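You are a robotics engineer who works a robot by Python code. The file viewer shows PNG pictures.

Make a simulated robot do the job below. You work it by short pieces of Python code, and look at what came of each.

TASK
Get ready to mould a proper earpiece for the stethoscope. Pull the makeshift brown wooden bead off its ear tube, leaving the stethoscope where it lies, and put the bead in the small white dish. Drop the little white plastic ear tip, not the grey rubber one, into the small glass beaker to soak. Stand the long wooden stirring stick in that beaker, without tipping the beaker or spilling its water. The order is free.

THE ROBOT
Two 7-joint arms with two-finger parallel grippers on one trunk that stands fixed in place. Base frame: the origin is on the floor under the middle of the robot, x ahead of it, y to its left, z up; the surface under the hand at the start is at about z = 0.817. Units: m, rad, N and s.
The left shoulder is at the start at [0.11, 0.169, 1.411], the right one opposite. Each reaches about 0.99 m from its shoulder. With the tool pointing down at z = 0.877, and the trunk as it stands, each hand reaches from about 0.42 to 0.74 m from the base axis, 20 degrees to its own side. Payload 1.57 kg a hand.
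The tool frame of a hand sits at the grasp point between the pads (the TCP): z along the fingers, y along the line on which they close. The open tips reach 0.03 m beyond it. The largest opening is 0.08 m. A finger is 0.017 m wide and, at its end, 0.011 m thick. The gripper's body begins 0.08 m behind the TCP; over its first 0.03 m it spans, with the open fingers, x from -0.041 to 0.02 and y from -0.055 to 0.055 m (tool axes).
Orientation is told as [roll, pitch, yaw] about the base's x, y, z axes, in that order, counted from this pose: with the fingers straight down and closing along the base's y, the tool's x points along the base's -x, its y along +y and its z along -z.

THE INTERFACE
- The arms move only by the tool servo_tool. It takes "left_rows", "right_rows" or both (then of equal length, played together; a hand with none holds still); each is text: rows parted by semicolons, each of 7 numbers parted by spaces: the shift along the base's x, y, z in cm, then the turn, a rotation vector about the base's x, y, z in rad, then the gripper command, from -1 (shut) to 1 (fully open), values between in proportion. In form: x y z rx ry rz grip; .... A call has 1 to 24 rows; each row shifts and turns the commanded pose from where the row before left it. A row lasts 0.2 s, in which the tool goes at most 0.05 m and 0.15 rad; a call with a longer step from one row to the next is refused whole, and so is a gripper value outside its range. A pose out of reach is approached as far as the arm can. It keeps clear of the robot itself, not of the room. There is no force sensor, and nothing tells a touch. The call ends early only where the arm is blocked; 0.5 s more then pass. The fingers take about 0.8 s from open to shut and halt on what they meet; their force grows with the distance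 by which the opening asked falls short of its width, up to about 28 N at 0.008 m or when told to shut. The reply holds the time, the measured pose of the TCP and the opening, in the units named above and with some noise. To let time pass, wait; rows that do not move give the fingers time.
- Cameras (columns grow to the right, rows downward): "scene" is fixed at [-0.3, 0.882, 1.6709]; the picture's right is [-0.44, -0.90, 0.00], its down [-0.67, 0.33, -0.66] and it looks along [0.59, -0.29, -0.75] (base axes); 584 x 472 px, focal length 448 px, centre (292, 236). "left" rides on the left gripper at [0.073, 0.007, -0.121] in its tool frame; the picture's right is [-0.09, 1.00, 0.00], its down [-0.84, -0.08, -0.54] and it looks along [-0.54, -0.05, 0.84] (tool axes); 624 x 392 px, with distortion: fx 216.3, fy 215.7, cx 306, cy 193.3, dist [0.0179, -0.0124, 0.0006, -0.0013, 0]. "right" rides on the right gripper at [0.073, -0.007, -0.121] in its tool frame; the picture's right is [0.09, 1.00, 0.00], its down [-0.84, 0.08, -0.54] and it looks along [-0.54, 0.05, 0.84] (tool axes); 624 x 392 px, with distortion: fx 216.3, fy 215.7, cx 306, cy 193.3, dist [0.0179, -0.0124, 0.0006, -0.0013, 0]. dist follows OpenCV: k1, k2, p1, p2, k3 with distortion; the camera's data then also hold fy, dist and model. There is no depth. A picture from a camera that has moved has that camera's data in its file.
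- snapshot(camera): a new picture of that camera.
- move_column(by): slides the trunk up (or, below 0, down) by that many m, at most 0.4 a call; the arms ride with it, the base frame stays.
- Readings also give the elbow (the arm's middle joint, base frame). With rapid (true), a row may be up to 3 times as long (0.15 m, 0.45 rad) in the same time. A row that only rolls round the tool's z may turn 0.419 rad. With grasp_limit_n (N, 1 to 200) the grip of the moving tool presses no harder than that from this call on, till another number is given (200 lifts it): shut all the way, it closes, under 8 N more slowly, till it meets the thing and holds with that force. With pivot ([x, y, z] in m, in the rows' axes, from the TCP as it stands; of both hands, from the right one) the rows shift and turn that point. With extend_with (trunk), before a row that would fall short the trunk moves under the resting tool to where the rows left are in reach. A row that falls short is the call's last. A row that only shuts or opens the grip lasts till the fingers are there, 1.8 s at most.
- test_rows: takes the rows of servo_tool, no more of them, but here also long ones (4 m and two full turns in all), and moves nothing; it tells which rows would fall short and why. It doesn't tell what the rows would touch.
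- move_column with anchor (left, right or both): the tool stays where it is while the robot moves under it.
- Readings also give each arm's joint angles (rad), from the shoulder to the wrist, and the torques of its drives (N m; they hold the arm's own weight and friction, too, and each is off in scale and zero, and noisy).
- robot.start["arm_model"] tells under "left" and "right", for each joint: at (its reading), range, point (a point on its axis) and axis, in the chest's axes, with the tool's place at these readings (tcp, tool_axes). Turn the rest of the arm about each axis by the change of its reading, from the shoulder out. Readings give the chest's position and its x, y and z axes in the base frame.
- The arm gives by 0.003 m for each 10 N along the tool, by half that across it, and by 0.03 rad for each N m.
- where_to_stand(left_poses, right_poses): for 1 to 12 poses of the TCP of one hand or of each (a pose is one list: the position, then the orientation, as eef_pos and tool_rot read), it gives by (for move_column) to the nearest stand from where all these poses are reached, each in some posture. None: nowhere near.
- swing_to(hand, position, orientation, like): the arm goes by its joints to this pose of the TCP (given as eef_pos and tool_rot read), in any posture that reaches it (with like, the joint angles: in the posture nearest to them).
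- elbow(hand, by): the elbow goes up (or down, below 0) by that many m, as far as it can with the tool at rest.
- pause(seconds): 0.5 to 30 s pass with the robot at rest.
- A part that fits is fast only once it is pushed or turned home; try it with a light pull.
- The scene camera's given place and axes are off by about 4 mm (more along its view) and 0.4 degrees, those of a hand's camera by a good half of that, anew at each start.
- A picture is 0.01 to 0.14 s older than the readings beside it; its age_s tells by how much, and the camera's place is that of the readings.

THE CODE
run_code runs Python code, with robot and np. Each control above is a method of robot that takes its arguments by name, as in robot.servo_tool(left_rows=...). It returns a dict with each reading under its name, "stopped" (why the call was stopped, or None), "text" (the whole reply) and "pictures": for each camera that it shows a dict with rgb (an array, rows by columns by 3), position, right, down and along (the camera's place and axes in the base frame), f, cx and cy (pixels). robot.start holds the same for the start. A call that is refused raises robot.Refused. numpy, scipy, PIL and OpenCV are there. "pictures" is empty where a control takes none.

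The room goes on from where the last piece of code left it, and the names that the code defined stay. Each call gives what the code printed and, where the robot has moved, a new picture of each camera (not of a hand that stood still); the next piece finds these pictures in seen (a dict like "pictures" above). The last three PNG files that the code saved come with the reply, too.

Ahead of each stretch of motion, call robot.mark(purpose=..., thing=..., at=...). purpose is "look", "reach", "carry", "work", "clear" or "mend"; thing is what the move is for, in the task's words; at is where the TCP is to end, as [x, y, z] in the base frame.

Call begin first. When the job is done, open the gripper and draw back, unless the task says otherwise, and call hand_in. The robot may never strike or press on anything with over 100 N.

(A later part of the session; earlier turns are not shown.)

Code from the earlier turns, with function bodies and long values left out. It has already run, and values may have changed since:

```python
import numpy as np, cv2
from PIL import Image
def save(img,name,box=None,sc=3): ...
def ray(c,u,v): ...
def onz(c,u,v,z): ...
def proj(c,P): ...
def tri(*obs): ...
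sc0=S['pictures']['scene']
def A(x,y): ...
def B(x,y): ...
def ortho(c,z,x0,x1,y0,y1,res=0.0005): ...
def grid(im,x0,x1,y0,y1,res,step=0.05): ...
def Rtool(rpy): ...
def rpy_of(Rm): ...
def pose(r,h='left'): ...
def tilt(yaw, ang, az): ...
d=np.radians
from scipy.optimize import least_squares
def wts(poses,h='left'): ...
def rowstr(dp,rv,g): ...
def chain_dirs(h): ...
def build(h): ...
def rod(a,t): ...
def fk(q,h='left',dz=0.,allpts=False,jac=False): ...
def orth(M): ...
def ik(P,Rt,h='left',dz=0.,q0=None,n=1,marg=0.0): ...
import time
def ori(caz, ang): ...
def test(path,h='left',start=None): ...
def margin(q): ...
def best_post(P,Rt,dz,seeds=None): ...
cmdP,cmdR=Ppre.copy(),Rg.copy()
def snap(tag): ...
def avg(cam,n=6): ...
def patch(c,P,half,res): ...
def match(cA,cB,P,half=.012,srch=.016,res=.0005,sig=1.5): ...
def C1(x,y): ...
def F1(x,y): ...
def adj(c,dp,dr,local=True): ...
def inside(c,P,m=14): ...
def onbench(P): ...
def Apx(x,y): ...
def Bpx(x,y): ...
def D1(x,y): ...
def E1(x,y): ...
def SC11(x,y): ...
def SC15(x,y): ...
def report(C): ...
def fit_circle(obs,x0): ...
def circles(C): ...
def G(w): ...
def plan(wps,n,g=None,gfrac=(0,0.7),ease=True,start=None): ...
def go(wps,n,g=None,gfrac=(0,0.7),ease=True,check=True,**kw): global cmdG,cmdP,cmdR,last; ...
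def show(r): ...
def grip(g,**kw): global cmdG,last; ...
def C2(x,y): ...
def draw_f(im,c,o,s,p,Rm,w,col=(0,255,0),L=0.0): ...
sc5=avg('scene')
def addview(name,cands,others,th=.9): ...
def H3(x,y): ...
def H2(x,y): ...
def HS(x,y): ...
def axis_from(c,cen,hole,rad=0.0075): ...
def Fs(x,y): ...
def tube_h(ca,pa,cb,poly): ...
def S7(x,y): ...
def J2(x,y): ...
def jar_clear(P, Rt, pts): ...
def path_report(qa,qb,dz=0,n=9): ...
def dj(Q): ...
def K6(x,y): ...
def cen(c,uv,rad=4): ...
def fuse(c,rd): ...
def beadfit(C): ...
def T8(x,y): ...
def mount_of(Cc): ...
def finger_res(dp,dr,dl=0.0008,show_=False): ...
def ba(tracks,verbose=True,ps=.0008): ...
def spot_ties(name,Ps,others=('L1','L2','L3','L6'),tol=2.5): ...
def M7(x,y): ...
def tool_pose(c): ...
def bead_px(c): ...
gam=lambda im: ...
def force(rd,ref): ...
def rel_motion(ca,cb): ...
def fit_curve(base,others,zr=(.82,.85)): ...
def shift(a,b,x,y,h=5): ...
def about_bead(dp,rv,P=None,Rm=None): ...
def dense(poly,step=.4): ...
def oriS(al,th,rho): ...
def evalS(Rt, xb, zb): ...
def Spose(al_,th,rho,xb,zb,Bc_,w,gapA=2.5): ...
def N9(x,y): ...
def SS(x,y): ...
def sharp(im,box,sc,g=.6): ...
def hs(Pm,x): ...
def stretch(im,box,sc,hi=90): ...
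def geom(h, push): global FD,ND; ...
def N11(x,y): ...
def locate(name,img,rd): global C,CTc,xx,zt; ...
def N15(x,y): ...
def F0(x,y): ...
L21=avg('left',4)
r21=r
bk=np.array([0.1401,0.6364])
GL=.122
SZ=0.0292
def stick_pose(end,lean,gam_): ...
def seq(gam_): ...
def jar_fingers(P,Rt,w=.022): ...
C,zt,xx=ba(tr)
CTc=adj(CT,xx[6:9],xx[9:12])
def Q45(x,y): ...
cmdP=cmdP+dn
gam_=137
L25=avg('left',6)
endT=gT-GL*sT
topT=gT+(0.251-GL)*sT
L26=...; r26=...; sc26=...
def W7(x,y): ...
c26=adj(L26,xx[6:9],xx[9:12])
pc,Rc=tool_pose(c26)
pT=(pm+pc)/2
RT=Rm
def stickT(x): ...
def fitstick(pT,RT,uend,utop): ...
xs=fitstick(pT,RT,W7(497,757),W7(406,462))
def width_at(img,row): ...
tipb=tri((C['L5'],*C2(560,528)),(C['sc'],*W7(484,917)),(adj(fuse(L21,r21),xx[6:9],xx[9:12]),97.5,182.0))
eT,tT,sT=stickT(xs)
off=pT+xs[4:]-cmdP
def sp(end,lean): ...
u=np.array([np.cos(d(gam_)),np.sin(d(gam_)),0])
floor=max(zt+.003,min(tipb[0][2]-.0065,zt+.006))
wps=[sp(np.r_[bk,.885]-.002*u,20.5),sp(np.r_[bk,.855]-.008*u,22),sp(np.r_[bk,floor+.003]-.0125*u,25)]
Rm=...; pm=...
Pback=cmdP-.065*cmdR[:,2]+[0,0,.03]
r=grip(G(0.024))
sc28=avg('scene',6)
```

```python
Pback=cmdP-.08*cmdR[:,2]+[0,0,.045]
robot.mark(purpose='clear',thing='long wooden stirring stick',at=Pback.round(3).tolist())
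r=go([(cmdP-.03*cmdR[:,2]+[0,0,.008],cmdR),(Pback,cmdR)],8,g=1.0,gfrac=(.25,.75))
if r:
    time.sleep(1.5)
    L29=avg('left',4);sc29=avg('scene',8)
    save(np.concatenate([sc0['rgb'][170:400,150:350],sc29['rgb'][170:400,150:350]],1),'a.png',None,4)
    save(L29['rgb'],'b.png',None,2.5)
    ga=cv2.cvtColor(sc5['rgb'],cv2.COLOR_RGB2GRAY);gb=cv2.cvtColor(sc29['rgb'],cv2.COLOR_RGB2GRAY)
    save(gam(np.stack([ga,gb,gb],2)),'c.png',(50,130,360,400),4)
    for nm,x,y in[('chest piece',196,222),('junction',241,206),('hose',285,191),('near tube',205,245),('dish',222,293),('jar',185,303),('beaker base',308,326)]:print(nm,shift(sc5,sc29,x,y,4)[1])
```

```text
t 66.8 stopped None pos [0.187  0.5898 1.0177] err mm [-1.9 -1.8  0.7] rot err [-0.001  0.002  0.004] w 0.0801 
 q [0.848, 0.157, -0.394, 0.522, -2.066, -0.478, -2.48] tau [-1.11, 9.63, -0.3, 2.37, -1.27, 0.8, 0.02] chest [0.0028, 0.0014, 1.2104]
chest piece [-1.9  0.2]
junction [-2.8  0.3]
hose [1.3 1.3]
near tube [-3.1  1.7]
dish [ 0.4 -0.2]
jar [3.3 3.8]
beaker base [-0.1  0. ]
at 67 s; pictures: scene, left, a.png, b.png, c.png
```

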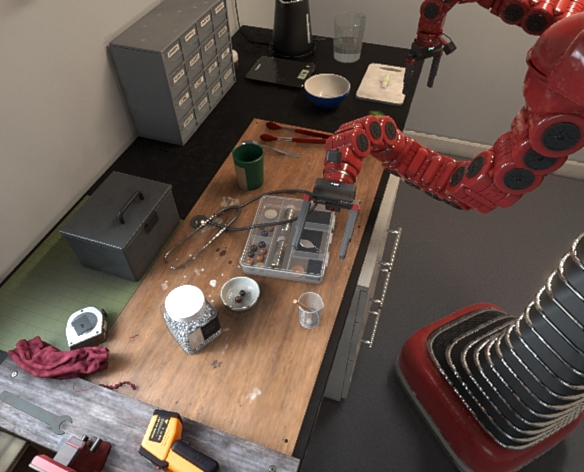

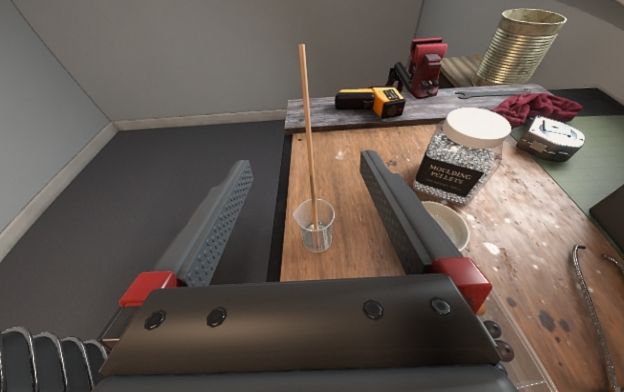

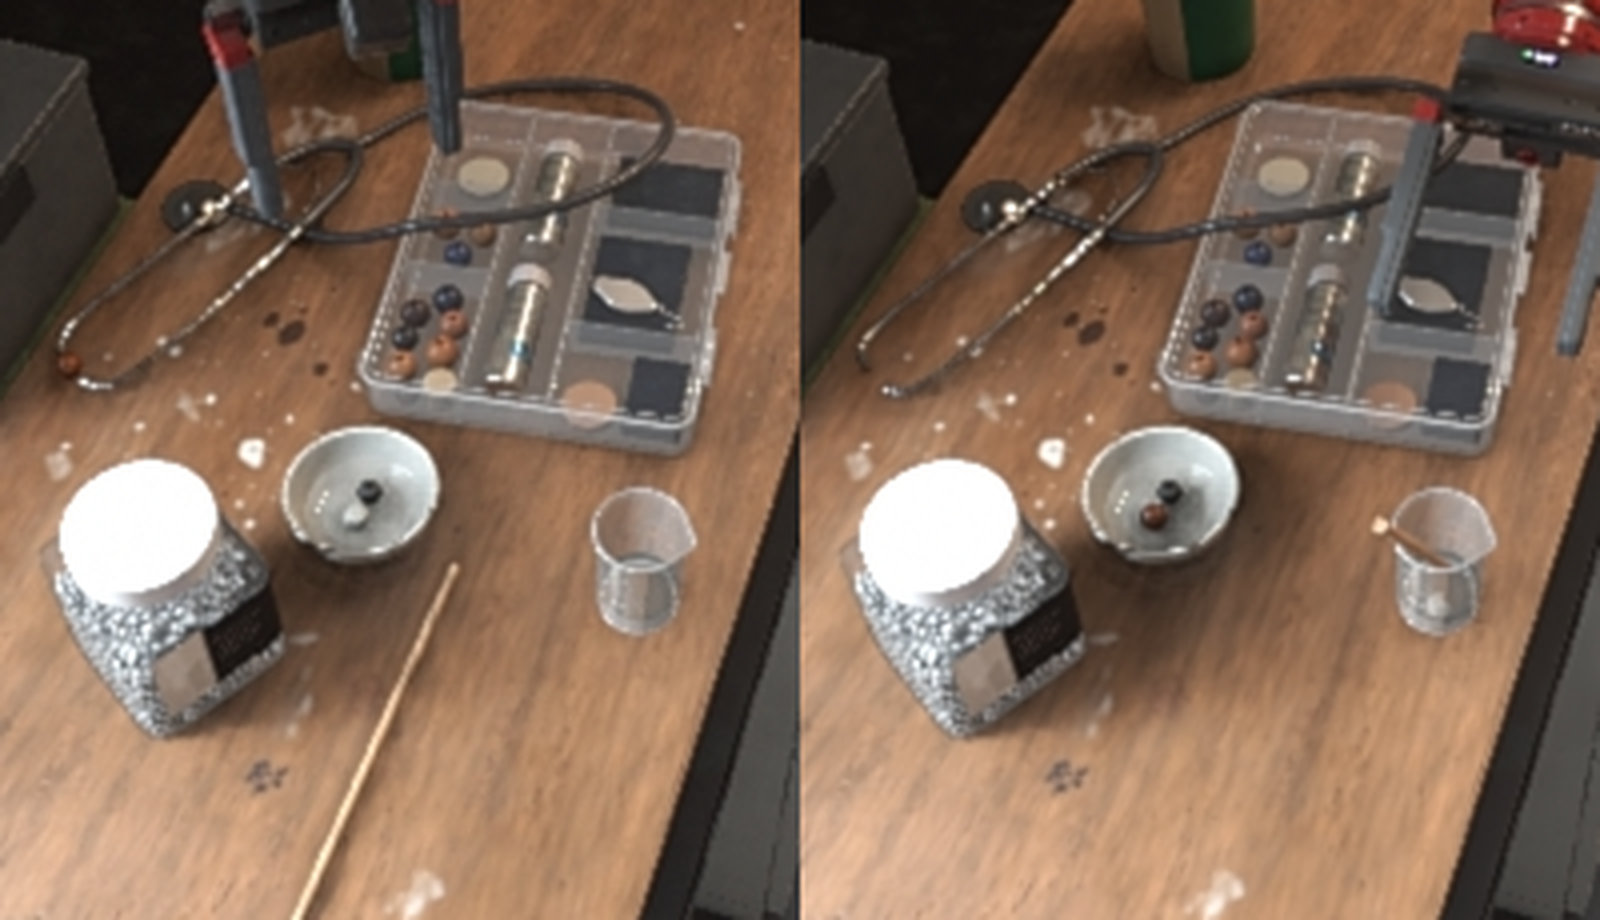

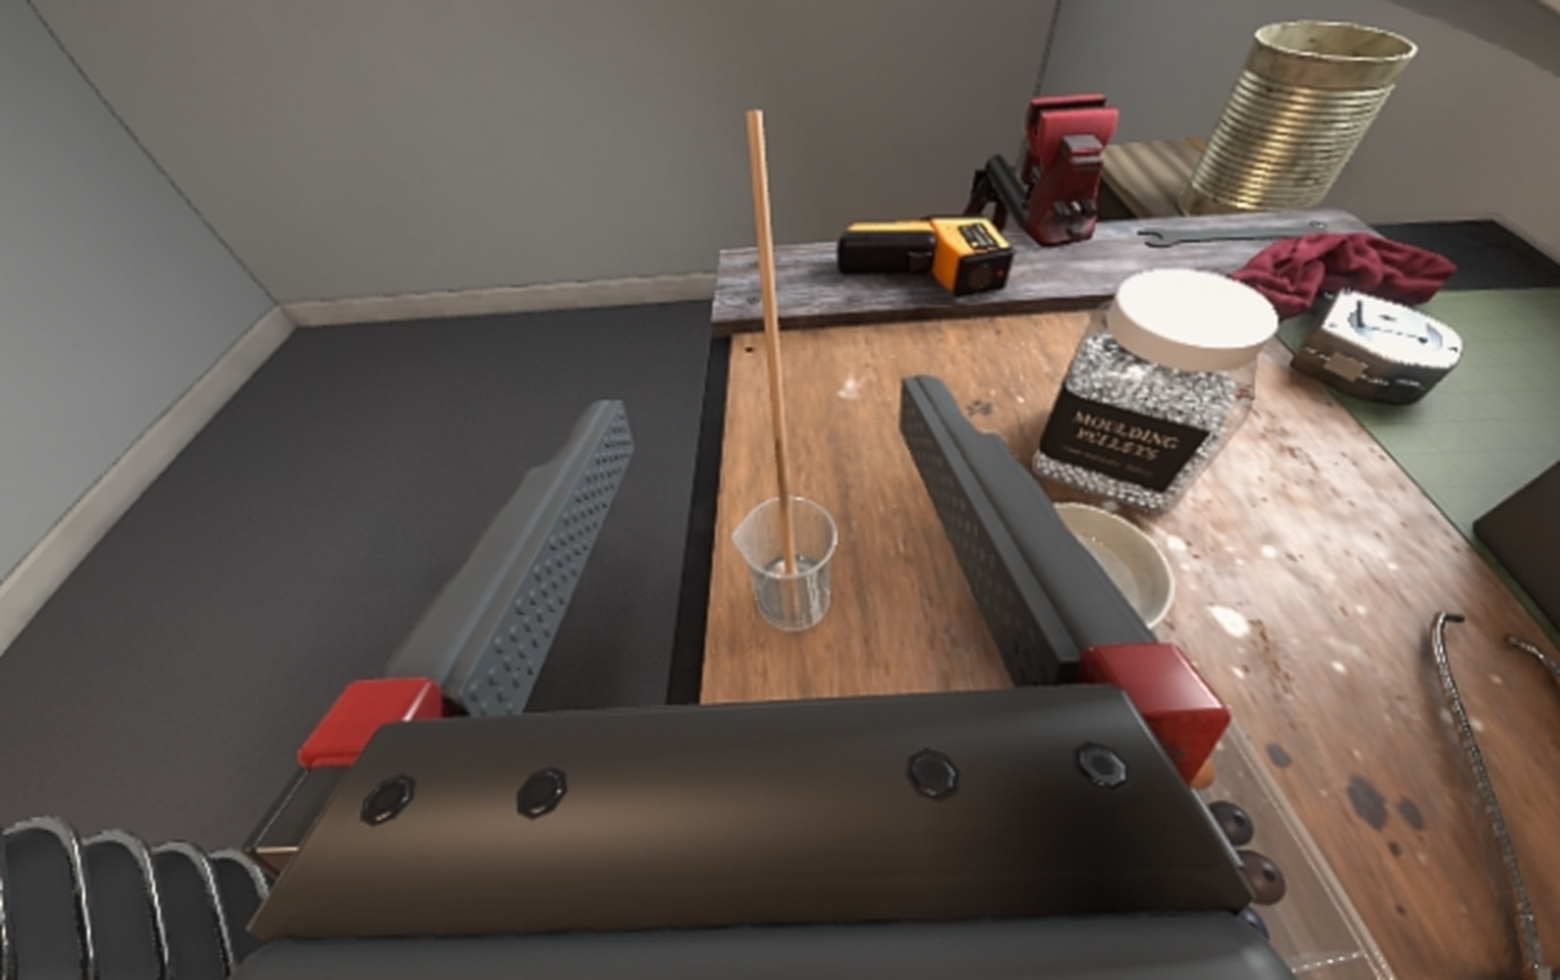

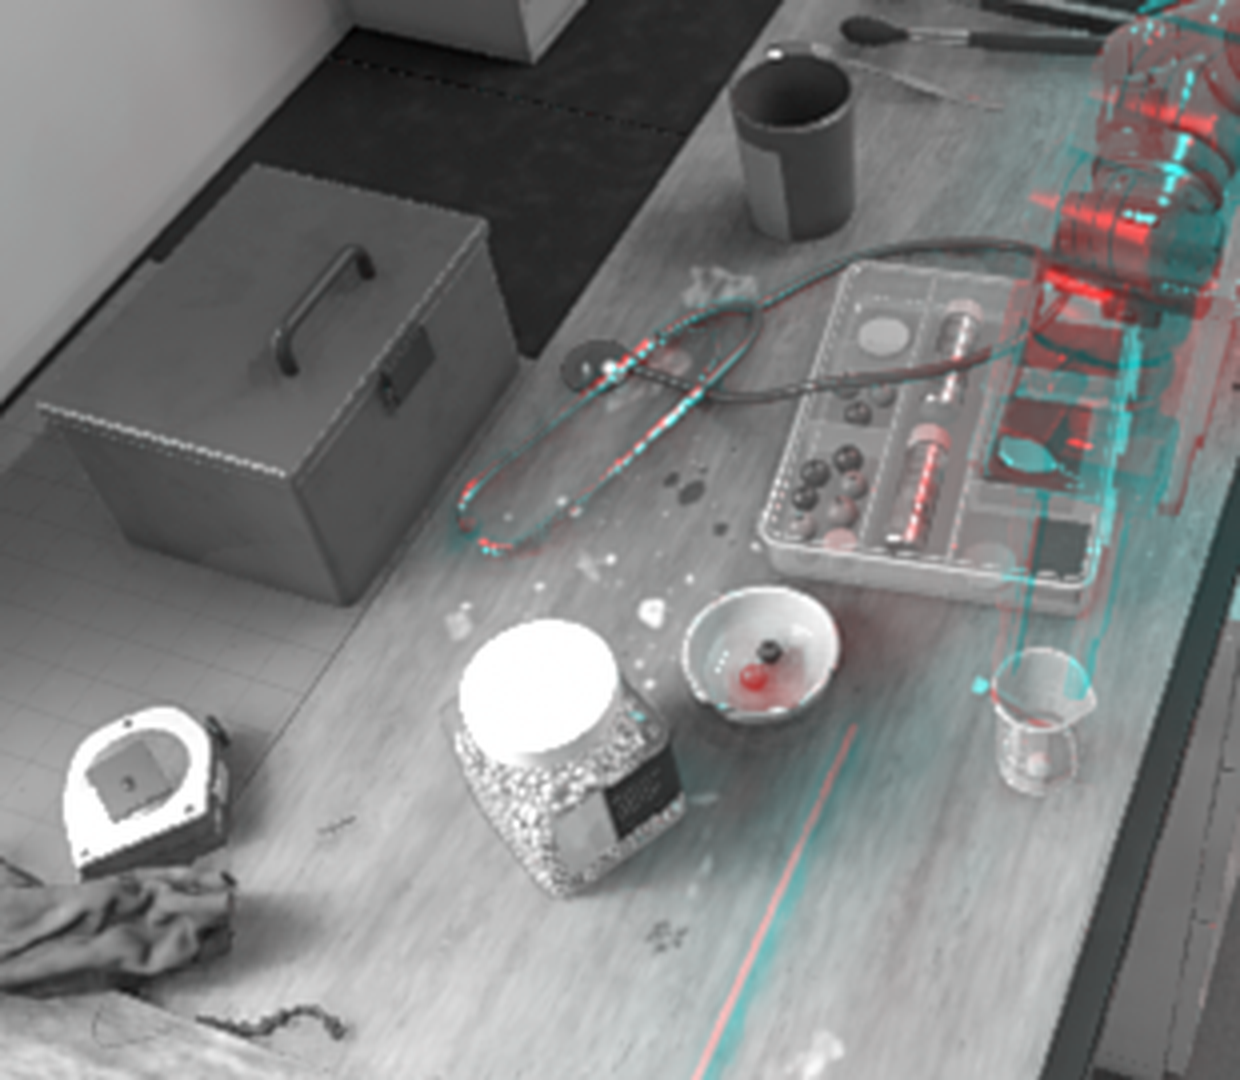

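Request:
hand_in()

```text
Handed in.
```

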